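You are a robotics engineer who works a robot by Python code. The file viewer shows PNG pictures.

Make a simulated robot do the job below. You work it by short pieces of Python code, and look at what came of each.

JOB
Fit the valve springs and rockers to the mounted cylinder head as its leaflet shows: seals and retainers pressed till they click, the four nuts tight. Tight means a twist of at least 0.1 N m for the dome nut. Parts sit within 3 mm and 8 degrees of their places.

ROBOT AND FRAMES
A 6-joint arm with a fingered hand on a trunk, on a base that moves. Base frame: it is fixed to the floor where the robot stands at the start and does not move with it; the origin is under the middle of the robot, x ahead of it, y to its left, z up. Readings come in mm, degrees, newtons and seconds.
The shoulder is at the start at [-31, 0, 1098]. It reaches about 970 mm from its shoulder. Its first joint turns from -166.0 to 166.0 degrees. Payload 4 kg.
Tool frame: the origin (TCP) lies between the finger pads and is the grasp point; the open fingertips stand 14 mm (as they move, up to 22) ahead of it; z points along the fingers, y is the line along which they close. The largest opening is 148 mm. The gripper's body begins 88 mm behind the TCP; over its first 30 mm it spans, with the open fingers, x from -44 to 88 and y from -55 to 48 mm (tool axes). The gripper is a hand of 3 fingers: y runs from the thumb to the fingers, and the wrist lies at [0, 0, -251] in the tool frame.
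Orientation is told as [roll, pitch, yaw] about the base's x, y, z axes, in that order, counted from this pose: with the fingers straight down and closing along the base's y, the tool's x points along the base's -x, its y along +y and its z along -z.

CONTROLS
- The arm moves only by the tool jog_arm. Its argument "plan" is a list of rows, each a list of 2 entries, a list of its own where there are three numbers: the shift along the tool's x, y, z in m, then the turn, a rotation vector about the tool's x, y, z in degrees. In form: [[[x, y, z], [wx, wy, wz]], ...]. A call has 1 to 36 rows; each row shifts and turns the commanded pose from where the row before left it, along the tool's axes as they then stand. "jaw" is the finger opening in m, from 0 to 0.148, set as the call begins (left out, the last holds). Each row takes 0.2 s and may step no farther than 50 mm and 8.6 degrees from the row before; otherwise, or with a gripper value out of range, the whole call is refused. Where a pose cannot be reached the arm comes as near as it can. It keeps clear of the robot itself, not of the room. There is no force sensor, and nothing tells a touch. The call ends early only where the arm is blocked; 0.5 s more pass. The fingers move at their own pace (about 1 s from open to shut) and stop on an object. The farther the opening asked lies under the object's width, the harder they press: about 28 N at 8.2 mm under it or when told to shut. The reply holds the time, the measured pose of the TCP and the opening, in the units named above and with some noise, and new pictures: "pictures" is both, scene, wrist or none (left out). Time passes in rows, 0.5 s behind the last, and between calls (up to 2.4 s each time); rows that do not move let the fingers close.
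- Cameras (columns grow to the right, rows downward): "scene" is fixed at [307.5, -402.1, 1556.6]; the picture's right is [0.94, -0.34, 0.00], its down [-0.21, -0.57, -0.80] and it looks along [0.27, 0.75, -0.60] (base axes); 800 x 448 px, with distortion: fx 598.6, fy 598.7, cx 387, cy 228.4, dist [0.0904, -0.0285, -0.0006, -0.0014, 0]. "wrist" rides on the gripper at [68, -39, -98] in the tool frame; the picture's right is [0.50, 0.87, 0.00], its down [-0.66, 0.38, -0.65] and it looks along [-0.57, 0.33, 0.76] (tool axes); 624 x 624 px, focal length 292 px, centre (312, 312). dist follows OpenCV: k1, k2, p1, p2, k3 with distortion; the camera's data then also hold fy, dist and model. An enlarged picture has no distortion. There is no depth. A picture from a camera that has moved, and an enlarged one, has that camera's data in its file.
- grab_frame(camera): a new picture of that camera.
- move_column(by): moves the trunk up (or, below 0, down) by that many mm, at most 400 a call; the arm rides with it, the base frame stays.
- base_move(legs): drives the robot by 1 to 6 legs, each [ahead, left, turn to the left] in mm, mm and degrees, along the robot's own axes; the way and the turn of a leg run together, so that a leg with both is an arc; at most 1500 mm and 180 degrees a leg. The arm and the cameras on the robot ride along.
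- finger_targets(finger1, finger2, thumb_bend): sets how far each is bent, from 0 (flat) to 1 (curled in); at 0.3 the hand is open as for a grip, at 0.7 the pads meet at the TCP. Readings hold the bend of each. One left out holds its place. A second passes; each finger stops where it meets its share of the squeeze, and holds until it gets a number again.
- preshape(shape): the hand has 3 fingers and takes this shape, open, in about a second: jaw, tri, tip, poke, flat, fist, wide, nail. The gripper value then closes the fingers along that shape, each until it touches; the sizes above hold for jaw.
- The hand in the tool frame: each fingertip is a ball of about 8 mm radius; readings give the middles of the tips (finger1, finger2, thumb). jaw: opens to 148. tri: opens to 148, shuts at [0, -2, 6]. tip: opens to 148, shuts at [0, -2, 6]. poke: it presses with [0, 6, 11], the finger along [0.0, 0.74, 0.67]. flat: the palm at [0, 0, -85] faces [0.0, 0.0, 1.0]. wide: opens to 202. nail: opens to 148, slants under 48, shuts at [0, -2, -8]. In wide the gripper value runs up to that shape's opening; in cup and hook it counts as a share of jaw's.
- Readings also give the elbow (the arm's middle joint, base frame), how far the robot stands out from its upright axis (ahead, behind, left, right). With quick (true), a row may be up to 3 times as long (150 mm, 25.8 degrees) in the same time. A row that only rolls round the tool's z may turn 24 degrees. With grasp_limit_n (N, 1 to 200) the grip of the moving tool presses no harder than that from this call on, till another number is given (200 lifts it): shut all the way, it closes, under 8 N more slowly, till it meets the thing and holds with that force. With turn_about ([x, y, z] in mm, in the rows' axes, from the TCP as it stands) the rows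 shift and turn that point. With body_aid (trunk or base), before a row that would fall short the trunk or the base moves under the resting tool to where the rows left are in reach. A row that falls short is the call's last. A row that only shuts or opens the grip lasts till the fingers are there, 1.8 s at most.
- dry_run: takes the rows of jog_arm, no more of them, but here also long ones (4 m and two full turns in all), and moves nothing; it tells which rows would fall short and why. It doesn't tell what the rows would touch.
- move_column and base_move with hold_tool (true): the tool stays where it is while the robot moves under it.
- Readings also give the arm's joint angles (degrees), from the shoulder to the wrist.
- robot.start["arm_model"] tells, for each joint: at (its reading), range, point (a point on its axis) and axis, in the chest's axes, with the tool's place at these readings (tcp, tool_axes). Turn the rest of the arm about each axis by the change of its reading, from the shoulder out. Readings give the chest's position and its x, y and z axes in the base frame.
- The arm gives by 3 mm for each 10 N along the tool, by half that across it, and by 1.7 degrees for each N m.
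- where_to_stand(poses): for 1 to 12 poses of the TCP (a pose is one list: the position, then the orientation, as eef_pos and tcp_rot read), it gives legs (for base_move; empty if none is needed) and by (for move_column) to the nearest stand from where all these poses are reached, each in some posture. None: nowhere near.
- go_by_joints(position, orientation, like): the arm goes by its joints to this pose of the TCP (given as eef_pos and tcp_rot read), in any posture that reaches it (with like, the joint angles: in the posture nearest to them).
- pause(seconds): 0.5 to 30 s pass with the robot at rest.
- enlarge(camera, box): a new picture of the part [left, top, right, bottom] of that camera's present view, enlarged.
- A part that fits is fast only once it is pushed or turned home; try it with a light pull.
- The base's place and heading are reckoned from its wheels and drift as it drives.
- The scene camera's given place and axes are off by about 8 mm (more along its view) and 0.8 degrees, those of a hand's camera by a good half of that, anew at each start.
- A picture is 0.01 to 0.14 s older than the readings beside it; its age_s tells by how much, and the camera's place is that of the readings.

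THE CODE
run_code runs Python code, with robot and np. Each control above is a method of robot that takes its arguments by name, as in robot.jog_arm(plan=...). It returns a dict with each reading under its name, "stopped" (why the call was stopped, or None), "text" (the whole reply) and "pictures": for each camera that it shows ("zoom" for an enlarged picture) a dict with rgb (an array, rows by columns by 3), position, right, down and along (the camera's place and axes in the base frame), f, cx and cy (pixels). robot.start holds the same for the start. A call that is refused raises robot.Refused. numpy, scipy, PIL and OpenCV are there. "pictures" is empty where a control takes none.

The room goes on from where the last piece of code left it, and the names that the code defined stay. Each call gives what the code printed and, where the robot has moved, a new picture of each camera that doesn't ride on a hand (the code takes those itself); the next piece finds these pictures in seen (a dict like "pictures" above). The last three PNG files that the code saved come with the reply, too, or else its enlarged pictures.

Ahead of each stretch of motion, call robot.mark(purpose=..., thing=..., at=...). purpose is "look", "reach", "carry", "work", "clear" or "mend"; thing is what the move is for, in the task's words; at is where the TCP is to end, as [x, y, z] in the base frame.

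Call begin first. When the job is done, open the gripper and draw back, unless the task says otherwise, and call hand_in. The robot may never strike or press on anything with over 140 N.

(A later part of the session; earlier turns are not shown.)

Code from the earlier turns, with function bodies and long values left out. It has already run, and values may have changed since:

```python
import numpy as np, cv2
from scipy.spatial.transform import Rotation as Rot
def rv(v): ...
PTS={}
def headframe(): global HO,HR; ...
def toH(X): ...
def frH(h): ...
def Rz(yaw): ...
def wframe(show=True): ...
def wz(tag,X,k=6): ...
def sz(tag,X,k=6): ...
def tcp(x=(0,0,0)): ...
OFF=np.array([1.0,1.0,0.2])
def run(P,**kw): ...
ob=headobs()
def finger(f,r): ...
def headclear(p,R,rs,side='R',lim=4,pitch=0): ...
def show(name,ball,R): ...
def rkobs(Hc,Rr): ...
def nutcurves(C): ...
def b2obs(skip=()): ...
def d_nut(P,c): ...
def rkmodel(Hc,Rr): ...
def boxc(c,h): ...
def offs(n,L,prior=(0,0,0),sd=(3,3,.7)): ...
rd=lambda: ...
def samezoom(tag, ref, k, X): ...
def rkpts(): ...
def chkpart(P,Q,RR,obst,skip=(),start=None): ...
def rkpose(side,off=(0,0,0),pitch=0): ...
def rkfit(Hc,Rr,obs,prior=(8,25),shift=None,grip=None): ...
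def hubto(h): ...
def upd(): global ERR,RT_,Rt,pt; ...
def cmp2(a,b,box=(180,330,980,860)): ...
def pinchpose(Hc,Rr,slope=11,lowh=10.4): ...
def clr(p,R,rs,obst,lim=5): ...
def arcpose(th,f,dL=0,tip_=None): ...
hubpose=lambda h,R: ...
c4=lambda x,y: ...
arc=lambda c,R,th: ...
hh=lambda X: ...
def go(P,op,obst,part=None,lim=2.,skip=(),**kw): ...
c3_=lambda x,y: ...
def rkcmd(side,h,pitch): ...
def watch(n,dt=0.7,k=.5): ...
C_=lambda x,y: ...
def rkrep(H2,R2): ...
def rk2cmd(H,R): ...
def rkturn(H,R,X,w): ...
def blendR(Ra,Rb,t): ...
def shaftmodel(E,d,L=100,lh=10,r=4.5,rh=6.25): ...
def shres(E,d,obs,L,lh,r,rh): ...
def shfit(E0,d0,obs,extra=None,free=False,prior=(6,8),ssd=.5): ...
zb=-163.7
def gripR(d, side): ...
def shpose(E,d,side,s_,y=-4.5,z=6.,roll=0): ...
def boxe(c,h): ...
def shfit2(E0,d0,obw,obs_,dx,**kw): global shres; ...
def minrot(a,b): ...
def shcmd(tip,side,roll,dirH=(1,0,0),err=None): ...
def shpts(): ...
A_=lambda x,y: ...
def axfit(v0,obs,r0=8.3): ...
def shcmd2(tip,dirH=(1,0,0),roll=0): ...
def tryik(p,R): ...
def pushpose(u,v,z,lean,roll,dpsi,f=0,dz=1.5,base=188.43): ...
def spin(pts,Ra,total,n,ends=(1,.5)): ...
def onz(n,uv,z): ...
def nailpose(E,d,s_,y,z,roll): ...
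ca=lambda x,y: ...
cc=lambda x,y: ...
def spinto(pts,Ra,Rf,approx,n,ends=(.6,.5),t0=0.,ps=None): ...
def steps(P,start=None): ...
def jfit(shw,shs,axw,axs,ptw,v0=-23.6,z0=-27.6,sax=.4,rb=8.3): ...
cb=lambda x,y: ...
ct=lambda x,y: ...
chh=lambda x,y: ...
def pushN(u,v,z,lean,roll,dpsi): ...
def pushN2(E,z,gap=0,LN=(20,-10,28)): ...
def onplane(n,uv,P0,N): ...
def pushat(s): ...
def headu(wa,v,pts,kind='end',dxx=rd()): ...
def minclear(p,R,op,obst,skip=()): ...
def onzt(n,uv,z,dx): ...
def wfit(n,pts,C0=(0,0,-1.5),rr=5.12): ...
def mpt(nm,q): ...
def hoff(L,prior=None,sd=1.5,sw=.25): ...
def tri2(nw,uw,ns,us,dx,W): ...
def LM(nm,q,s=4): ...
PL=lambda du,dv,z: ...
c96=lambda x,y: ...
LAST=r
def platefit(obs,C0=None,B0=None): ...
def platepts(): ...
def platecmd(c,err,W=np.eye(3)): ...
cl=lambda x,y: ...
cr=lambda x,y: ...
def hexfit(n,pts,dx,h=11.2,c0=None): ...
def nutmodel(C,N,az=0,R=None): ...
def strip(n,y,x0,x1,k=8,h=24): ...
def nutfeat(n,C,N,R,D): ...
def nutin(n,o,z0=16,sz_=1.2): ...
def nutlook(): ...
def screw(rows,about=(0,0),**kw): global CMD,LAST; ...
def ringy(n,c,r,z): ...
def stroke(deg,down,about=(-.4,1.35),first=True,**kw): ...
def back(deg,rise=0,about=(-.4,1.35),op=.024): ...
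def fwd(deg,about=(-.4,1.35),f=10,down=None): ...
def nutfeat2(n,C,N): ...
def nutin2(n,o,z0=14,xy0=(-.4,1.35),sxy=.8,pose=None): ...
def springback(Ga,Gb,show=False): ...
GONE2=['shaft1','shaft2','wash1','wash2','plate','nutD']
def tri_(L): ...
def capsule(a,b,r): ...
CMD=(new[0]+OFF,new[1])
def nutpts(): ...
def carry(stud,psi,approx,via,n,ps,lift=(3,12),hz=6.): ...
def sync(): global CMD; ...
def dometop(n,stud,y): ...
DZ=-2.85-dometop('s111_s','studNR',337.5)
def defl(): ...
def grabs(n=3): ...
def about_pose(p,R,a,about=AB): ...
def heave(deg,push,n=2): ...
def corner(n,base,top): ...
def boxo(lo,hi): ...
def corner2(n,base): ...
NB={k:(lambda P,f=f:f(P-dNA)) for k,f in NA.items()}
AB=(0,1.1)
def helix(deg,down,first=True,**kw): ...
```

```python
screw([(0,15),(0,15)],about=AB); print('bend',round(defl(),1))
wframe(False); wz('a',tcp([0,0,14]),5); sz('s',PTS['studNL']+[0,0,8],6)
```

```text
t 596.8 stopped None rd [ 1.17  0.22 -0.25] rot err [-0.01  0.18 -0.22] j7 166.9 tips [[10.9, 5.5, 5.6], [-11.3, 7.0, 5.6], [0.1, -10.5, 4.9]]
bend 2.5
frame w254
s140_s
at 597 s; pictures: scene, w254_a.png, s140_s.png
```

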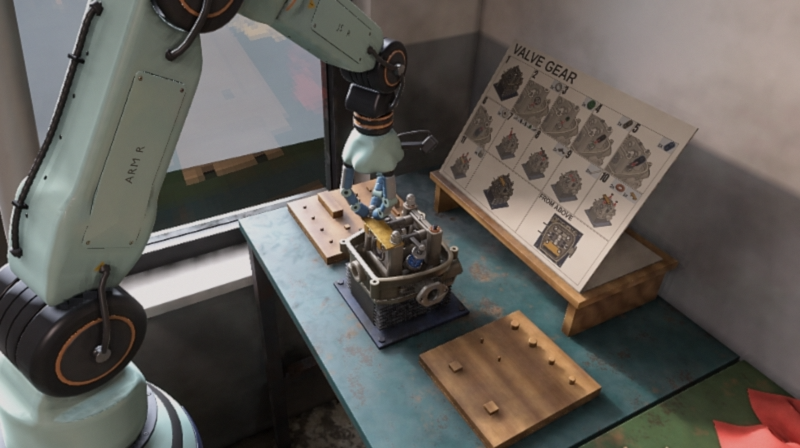

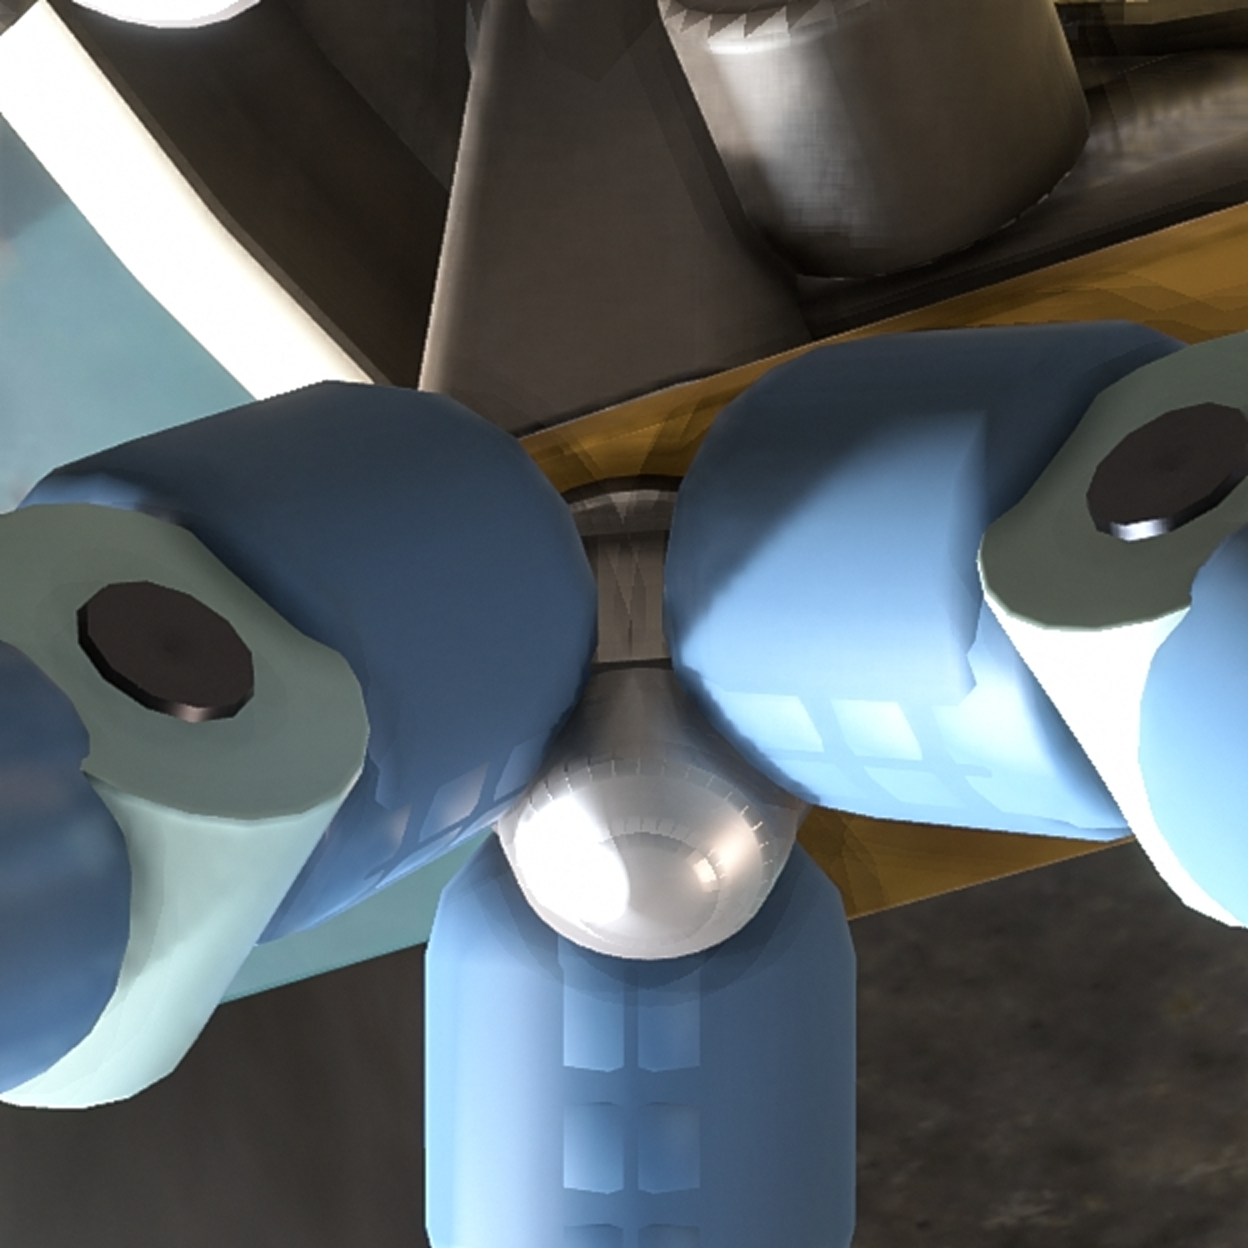

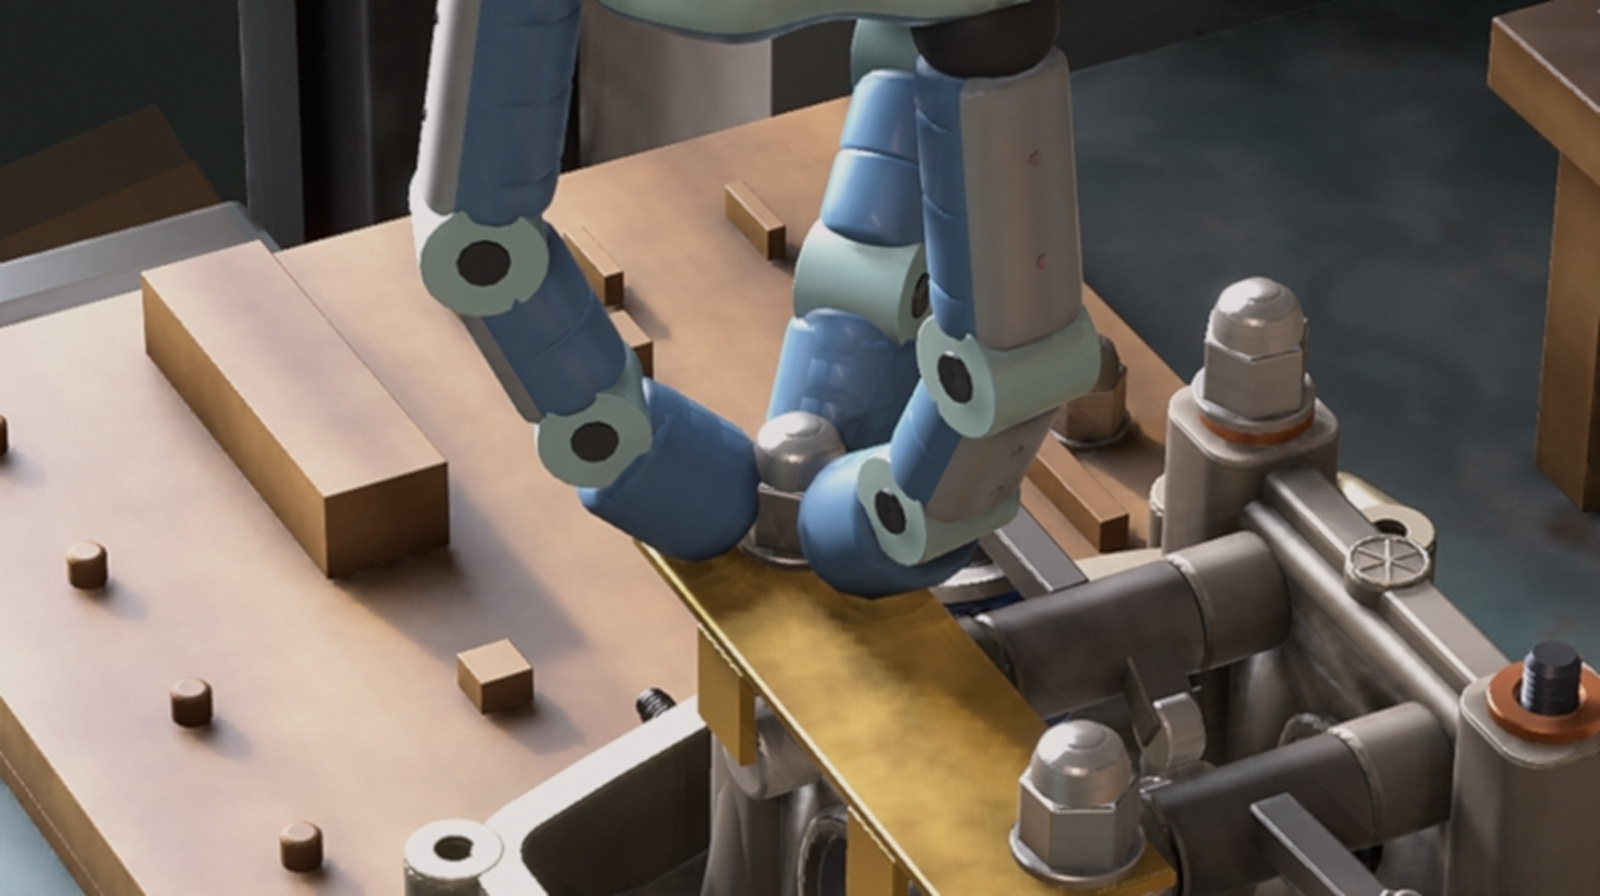

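```python
helix(-123,0,jaw=.024)
screw([(0,0),(0,20),(0,20)],about=AB,jaw=0,grasp_limit_n=200); print('bend',round(defl(),1))
wframe(False); wz('a',tcp([0,0,14]),5)
```

```text
t 599.8 stopped None rd [ 0.63 -0.9  -0.15] rot err [-0.18 -0.19  0.18] j7 44.6 tips [[17.8, 10.7, 5.1], [-16.7, 10.5, 3.9], [0.6, -20.2, 5.7]]
t 601.7 stopped None rd [-1.18 -0.98 -0.15] rot err [-0.08 -0.21  0.08] j7 84.4 tips [[13.7, 2.8, 5.3], [-7.1, 9.7, 4.1], [-0.5, -10.2, 4.5]]
bend 21.1
frame w255
at 602 s; pictures: scene, w255_a.png
```

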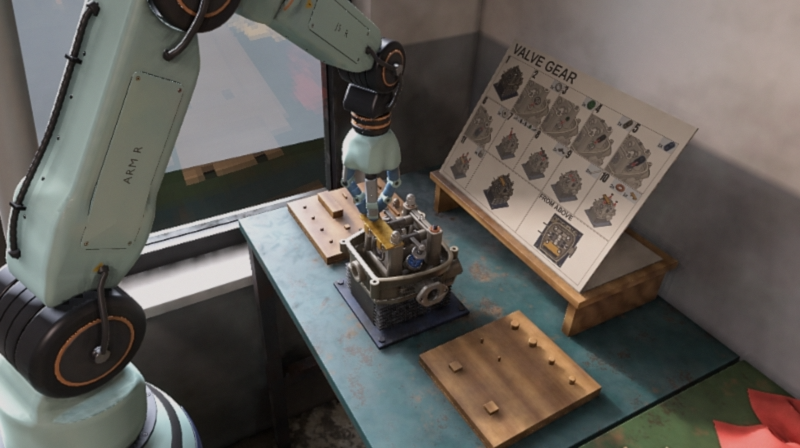

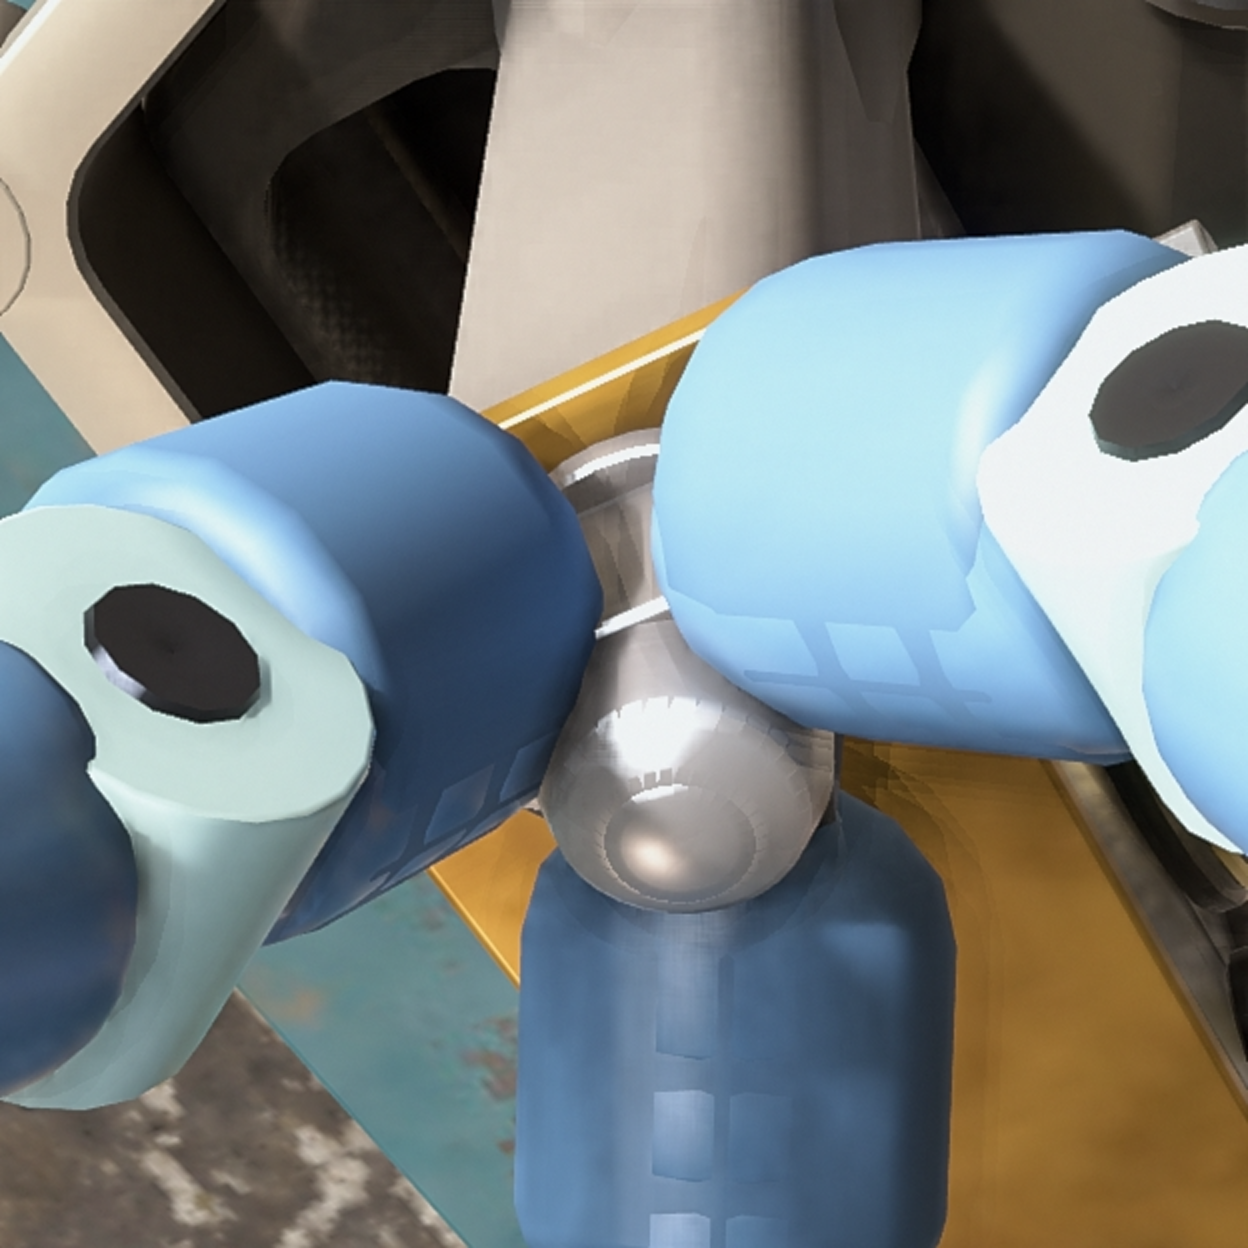

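```python
G1=grabs()
screw([(0,0)],about=AB,jaw=0.028)
G2=grabs()
np.set_printoptions(precision=3); springback(G1,G2); np.set_printoptions(precision=2)
wframe(False); wz('a',tcp([0,0,14]),5); sz('s',PTS['studNL']+[0,0,8],6); print(LAST['tcp_rot'])
```

```text
t 603.0 stopped None rd [0.23 1.03 0.35] rot err [-0.08 -0.11 -0.02] j7 84.2 tips [[18.5, 11.1, 6.4], [-19.6, 12.4, 6.3], [-0.1, -21.3, 5.6]]
450 points; turn of the hand on release (tool axes, deg) [ 0.003  0.082 -0.105] sd [0.004 0.003 0.006] median res 0.072
frame w256
s141_s
[0.1, -0.1, -139.9]
at 603 s; pictures: scene, w256_a.png, s141_s.png
```

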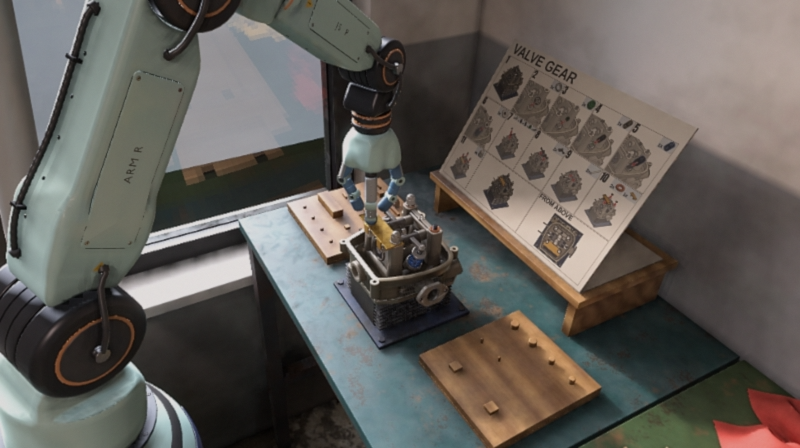

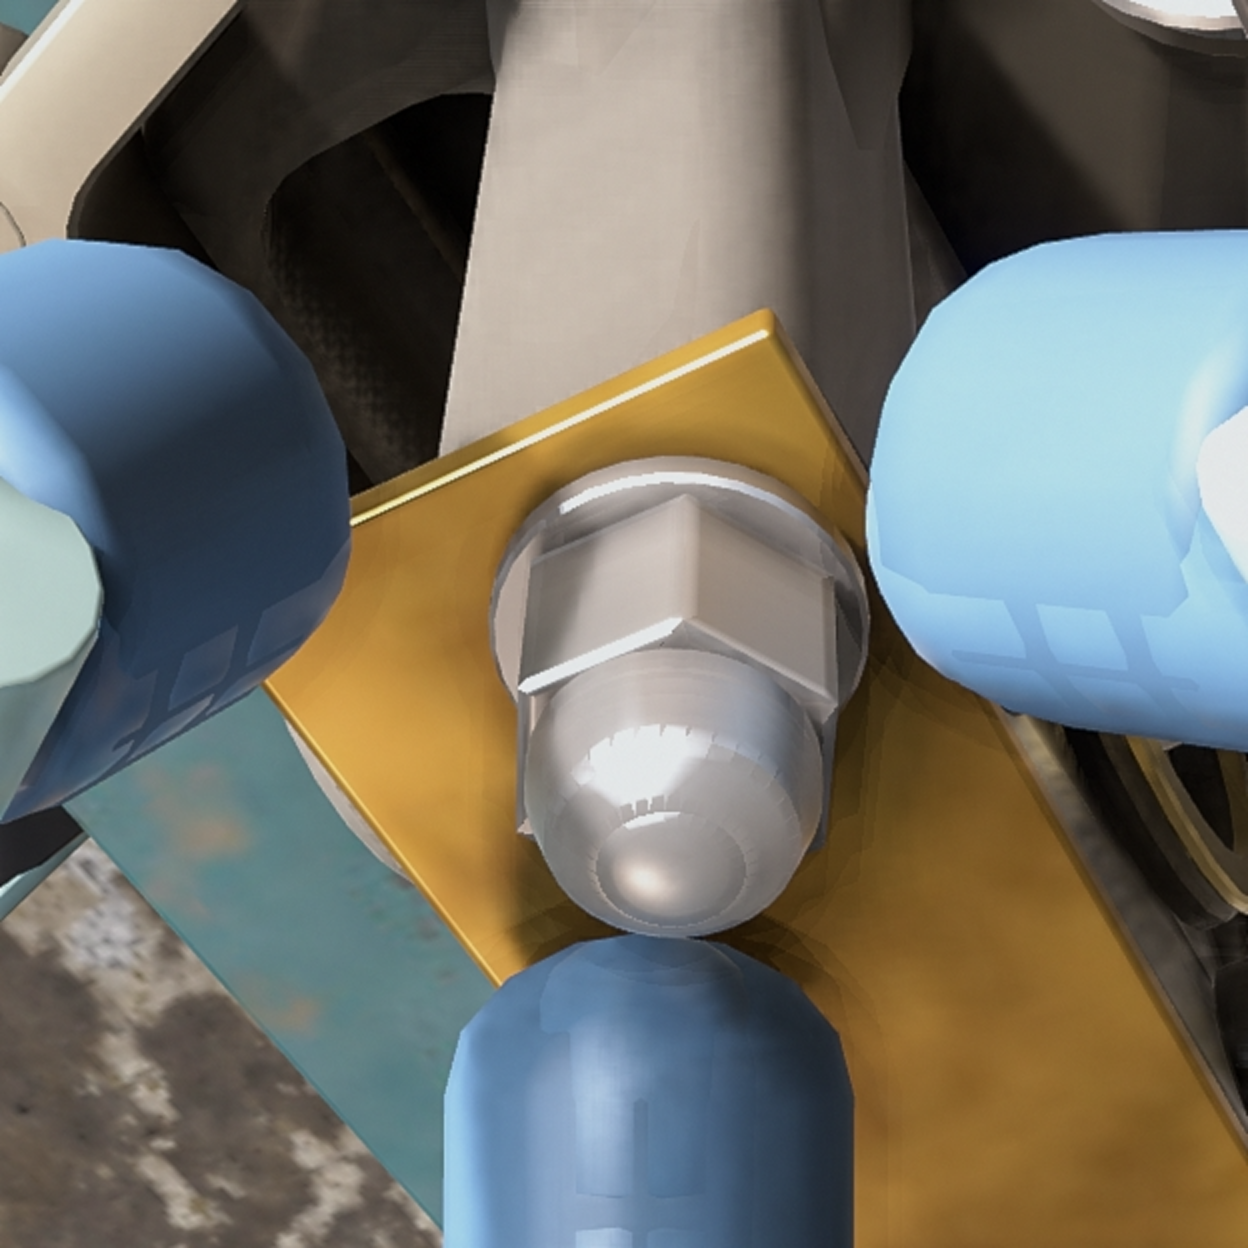

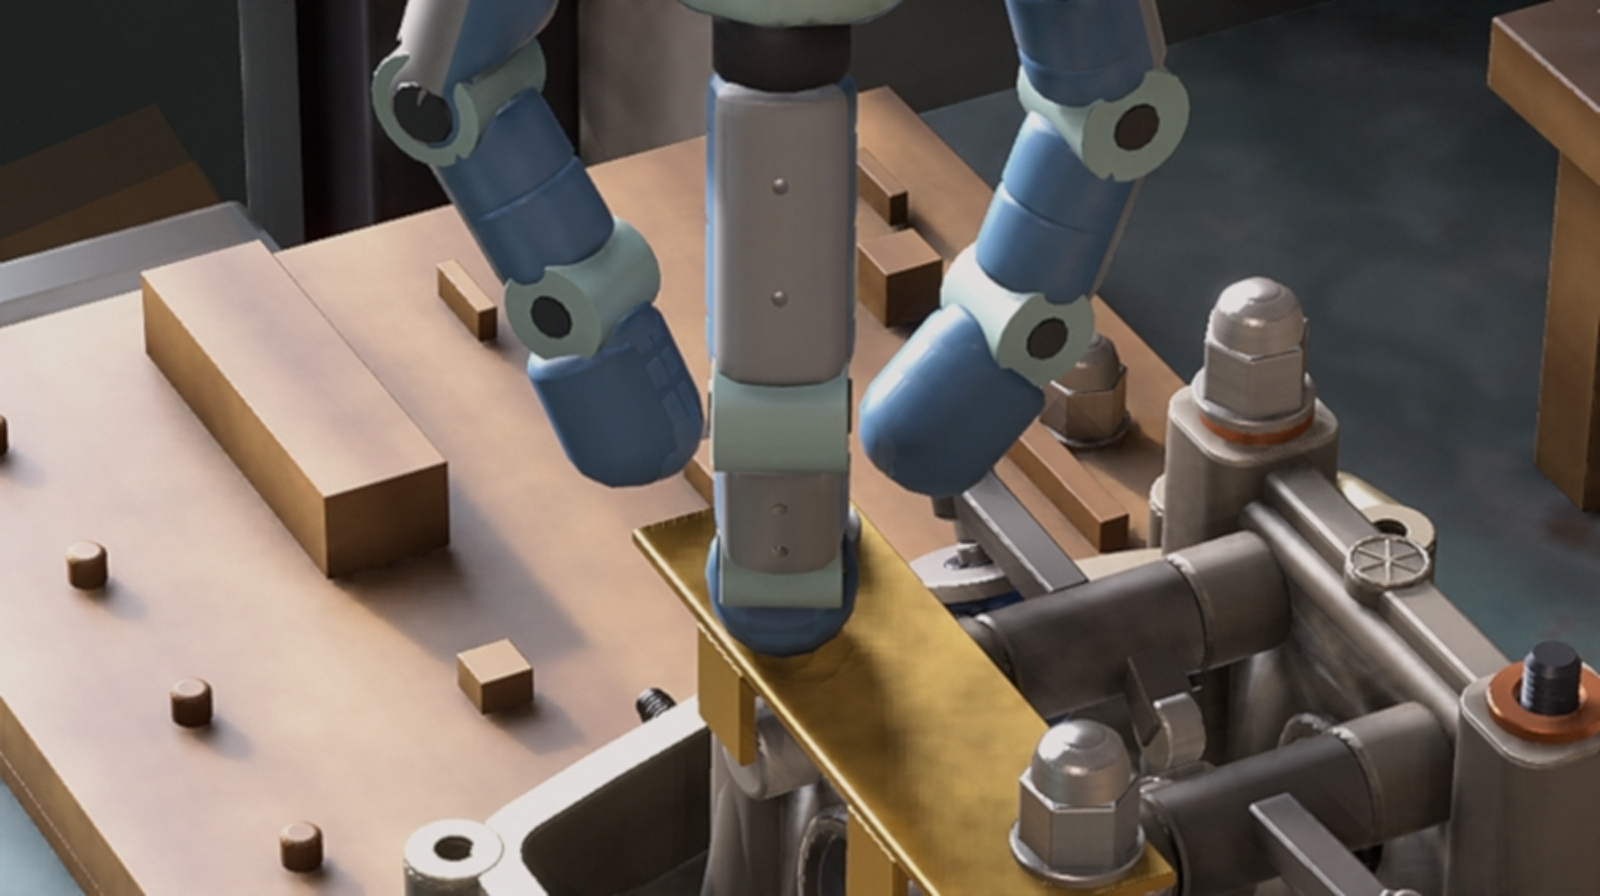

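```python
N2=nutin2('w256_a',[524,822,938,490,869,456],z0=15.5,sxy=2)
def setbite(N2,roll,z=15.0,n=3):
    """bring the nut's axis to AB in the tool and roll by 'roll'"""
    p,R=CMD; X=p+R@N2; R2=R@rv([0,0,roll]); q=X-R2@np.array([AB[0],AB[1],z])
    run([(p+(q-p)*i/n,R@rv([0,0,roll*i/n])) for i in range(1,n+1)]); print('shift',((q-p)@HR).round(2),'rd',(rd()@HR).round(2))
robot.mark(purpose='work',thing='third dome nut',at=CMD[0].round(1).tolist())
setbite(N2,-19,z=15.6)
wframe(False); wz('b',tcp([0,0,14]),5)
screw([(0,0)],about=AB,jaw=0,grasp_limit_n=200); print('bend',round(defl(),1))
wframe(False); wz('c',tcp([0,0,14]),5)
heave(8,3)
wframe(False); wz('a',tcp([0,0,14]),5); G1=grabs()
```

```text
nut base in tool [-0.27  3.05 16.57] sd [0.17 0.09 0.26] res [ 0.7  0.7 -1.9 -3.4  1.9  1.9]
t 604.1 pos [581.8 365.4 990.4] rot [0.1, -0.1, -121.0] grip 27.5 | meas-cmd (tool) [-1.84 -0.34  0.98] [-0.08 -0.1   0.08] stopped None
shift [ 0.52 -2.04 -0.97] rd [-0.29 -0.37 -0.78]
frame w257
t 606.9 stopped None rd [ 1.82 -0.48 -0.58] rot err [-0.28 -0.    0.08] j7 65.2 tips [[10.7, 5.0, 5.1], [-8.2, 4.7, 5.4], [0.4, -13.0, 2.1]]
bend 2.4
frame w258
t 607.8 pos [583.7 365.9 990.7] rot [0.2, -0.3, -128.8] grip 17.6 | meas-cmd (tool) [-3.44  1.1   0.68] [-0.18 -0.3  -0.12] stopped None
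rd (tool) [-2.03  1.25  0.48] bend 9.2 [[11.7, 3.9, 4.4], [-7.2, 5.4, 5.1], [0.4, -13.0, 2.1]]
frame w259
at 608 s; pictures: scene, w257_b.png, w258_c.png, w259_a.png
```

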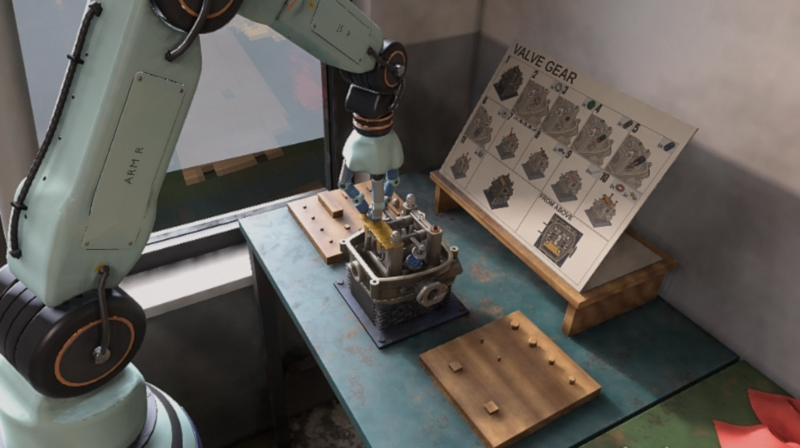

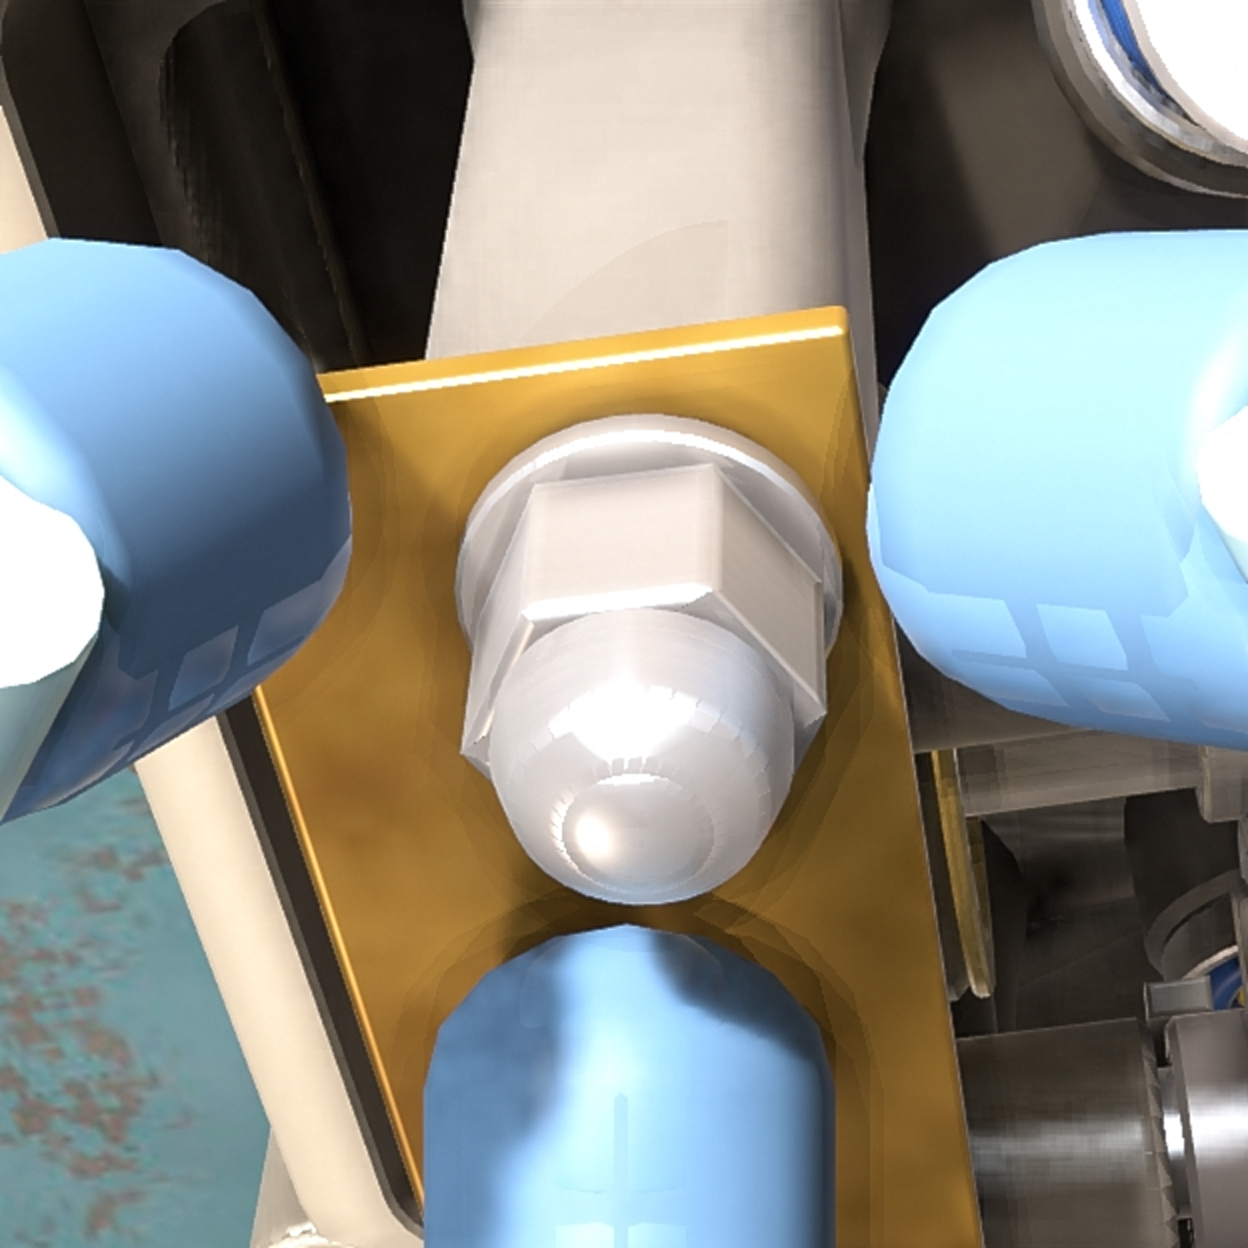

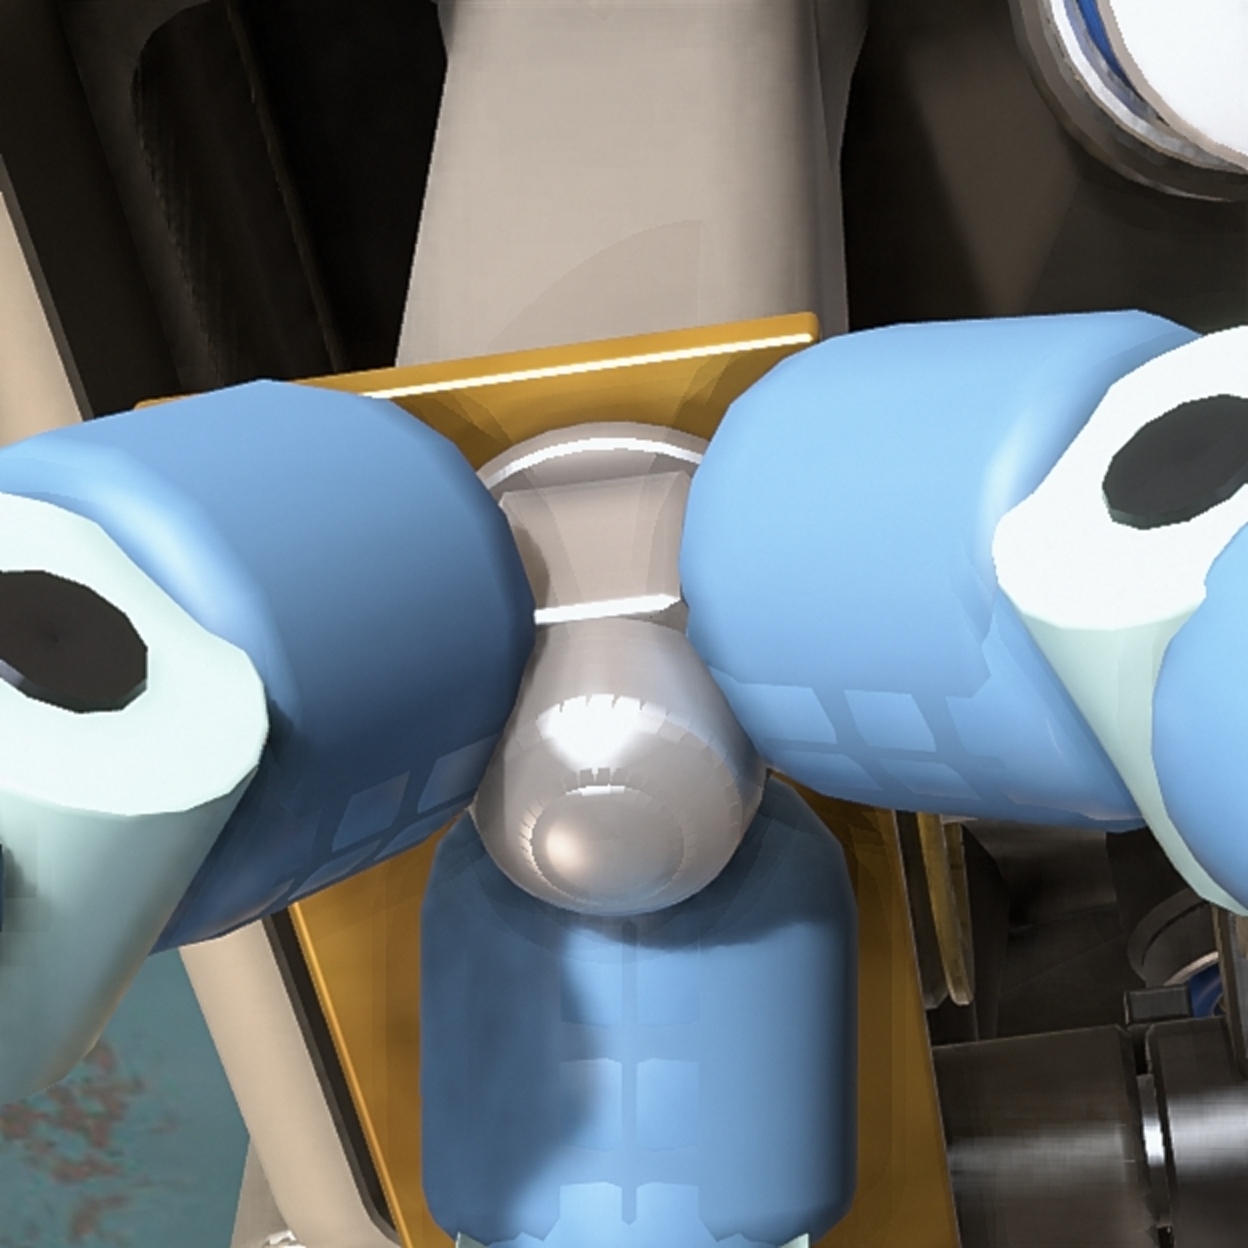

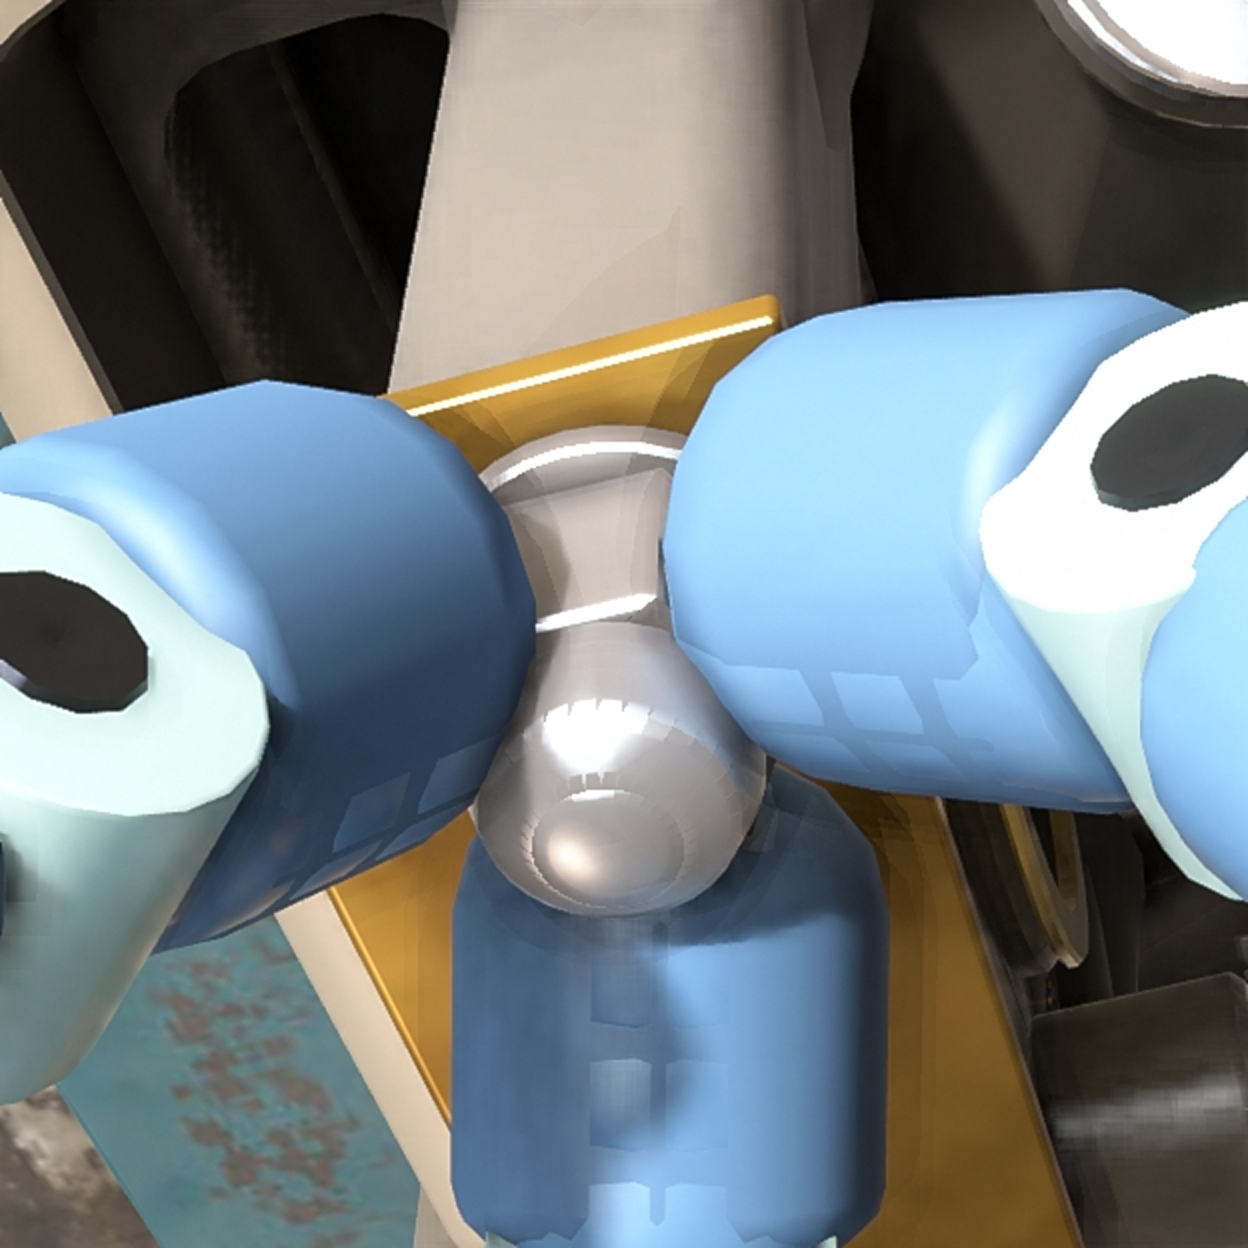

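```python
print(nutin('w257_b',[488,794,905,603,475,414],z0=15)); print(nutin2('w257_b',[488,794,905,456,843,414],z0=15,sxy=3))
print(nutin('w259_a',[473,766,915,614,487,426],z0=15))
print(LAST['bend'],LAST['grip_width'])
sz('s',PTS['studNL']+[0,0,8],6)
```

```text
nut base in tool [-1.03 -0.05 14.76] tilt [-0.7  0.1] sd [0.26 0.24 0.31 0.87 1.17] res [-0.1  0.2 -0.  -0.1  0.2 -0.1]
[-1.03 -0.05 14.76]
nut base in tool [-1.51  0.23 15.41] sd [0.15 0.11 0.26] res [ 1.2  0.1 -1.6 -3.4  2.   1.6]
[-1.51  0.23 15.41]
nut base in tool [ 0.47  0.35 16.13] tilt [-1.9 -0.9] sd [0.25 0.25 0.31 0.79 1.23] res [-3.4  3.3 -2.3  0.9 -0.1  1.5]
[ 0.47  0.35 16.13]
[0.68, 0.7, 0.64] 17.6
s142_s
at 608 s; pictures: s142_s.png
```

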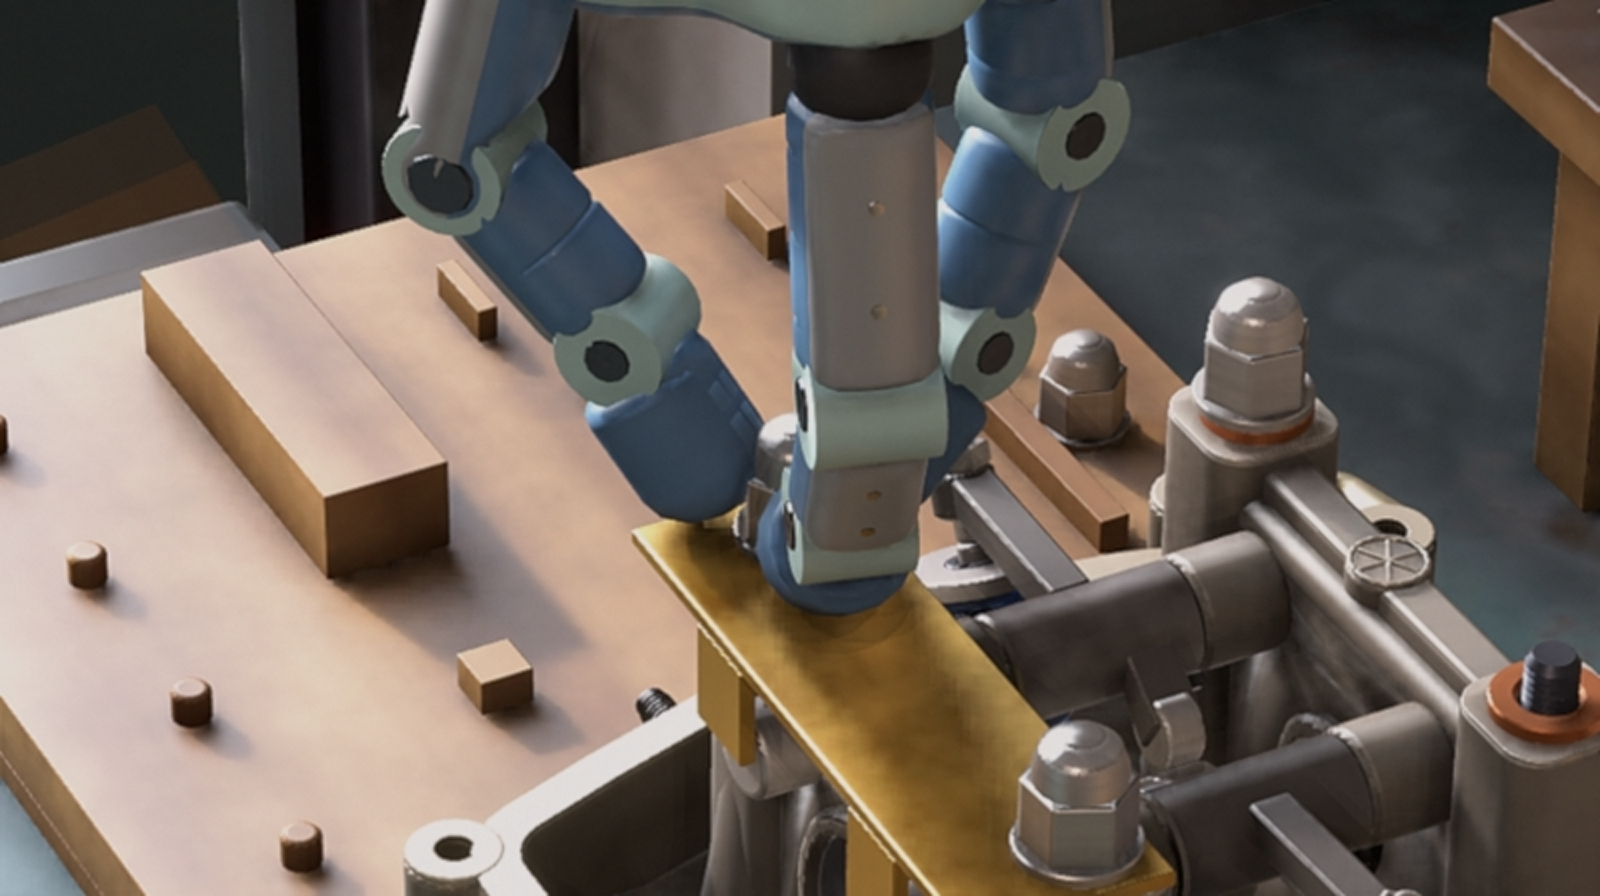

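```python
screw([(0,0)],about=AB,jaw=0.030)
G2=grabs()
np.set_printoptions(precision=3); springback(G1,G2); np.set_printoptions(precision=2)
wframe(False); wz('a',tcp([0,0,14]),5); print(LAST['tcp_rot'])
```

```text
t 609.0 stopped None rd [-0.5  -0.6   1.02] rot err [-0.08 -0.21  0.08] j7 73.4 tips [[20.0, 11.2, 6.2], [-19.9, 12.2, 5.9], [0.0, -21.9, 5.6]]
470 points; turn of the hand on release (tool axes, deg) [0.116 0.114 0.224] sd [0.005 0.004 0.008] median res 0.087
frame w260
[0.1, -0.2, -129.0]
at 609 s; pictures: scene, w260_a.png
```

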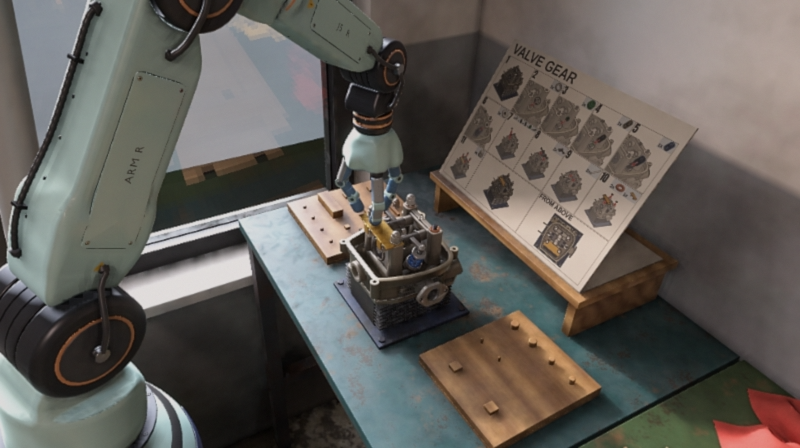

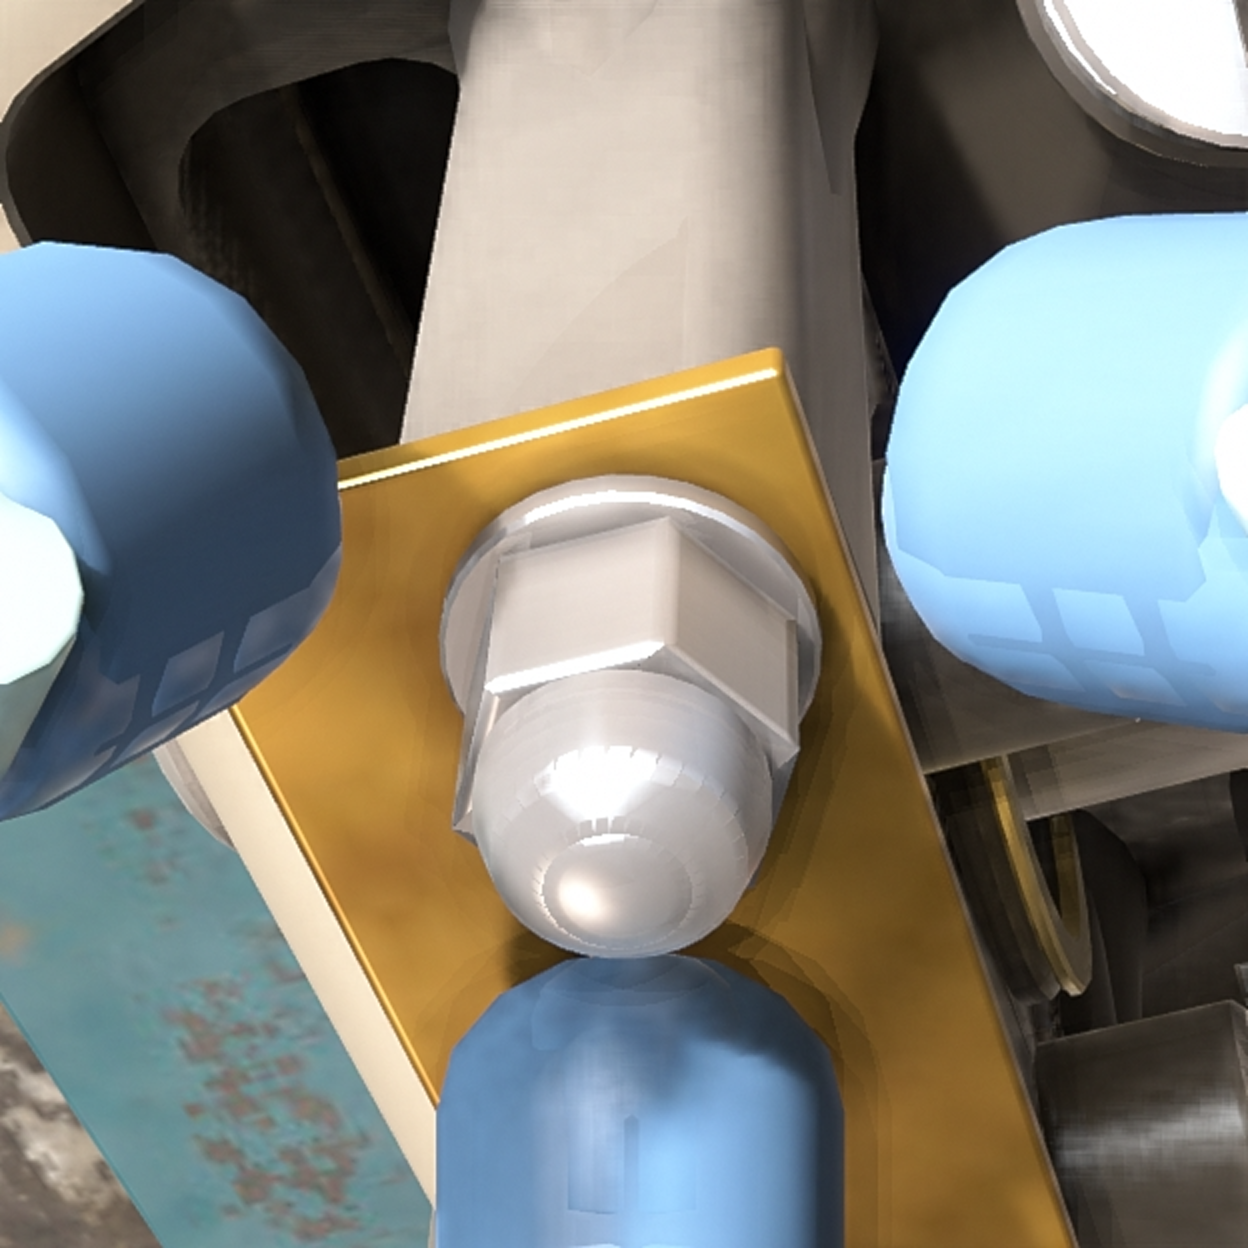

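```python
sync()
ob['fitNL']=lambda P:d_nut(toH(P),[-37.15,40.13,-7.1]); B2={**ob,**b2obs(tuple(GONE2)),'rest':NB['rest']}
XB=frH([128.5,241.5,zb]); print(XB,np.hypot(*(XB[:2]-[162,131])))
def eul(R):
    R0_=np.diag([-1.,1,-1]); return Rot.from_matrix(R@R0_.T).as_euler('xyz',degrees=True)
print(eul(CMD[1]))
for ps in (278,398):
    w=robot.where_to_stand(poses=[list((XB+[0,0,15]-OFF).round(1))+[0,0,(ps+180)%360-180]]); print(ps,w['text'])
def dry1(p,R):
    t=(p-CMD[0])@CMD[1]/1000; w=Rot.from_matrix(CMD[1].T@R).as_rotvec(degrees=True)
    return robot.dry_run(plan=[[t.tolist(),w.tolist()]])['text']
print(dry1(XB+[0,0,15],Rz(278)))
sz('b',XB+[0,0,5],6)
```

```text
drift [-0.01 -0.04  0.12] CMD [-35.81  42.64   8.19]
[718.4  590.02 819.61] 721.3032325972348
[   0.01    0.01 -128.94]
278 legs: [[150.0, 75.0, 0.0]]
by: 0.0
398 legs: [[150.0, 75.0, 0.0]]
by: 0.0
every row is in reach
fingertips at the last pose, as now bent (base frame): [[725.0, 610.0, 828.0], [732.0, 571.0, 828.0], [695.0, 586.0, 829.0]]
s143_b
at 609 s; pictures: scene, s143_b.png
```

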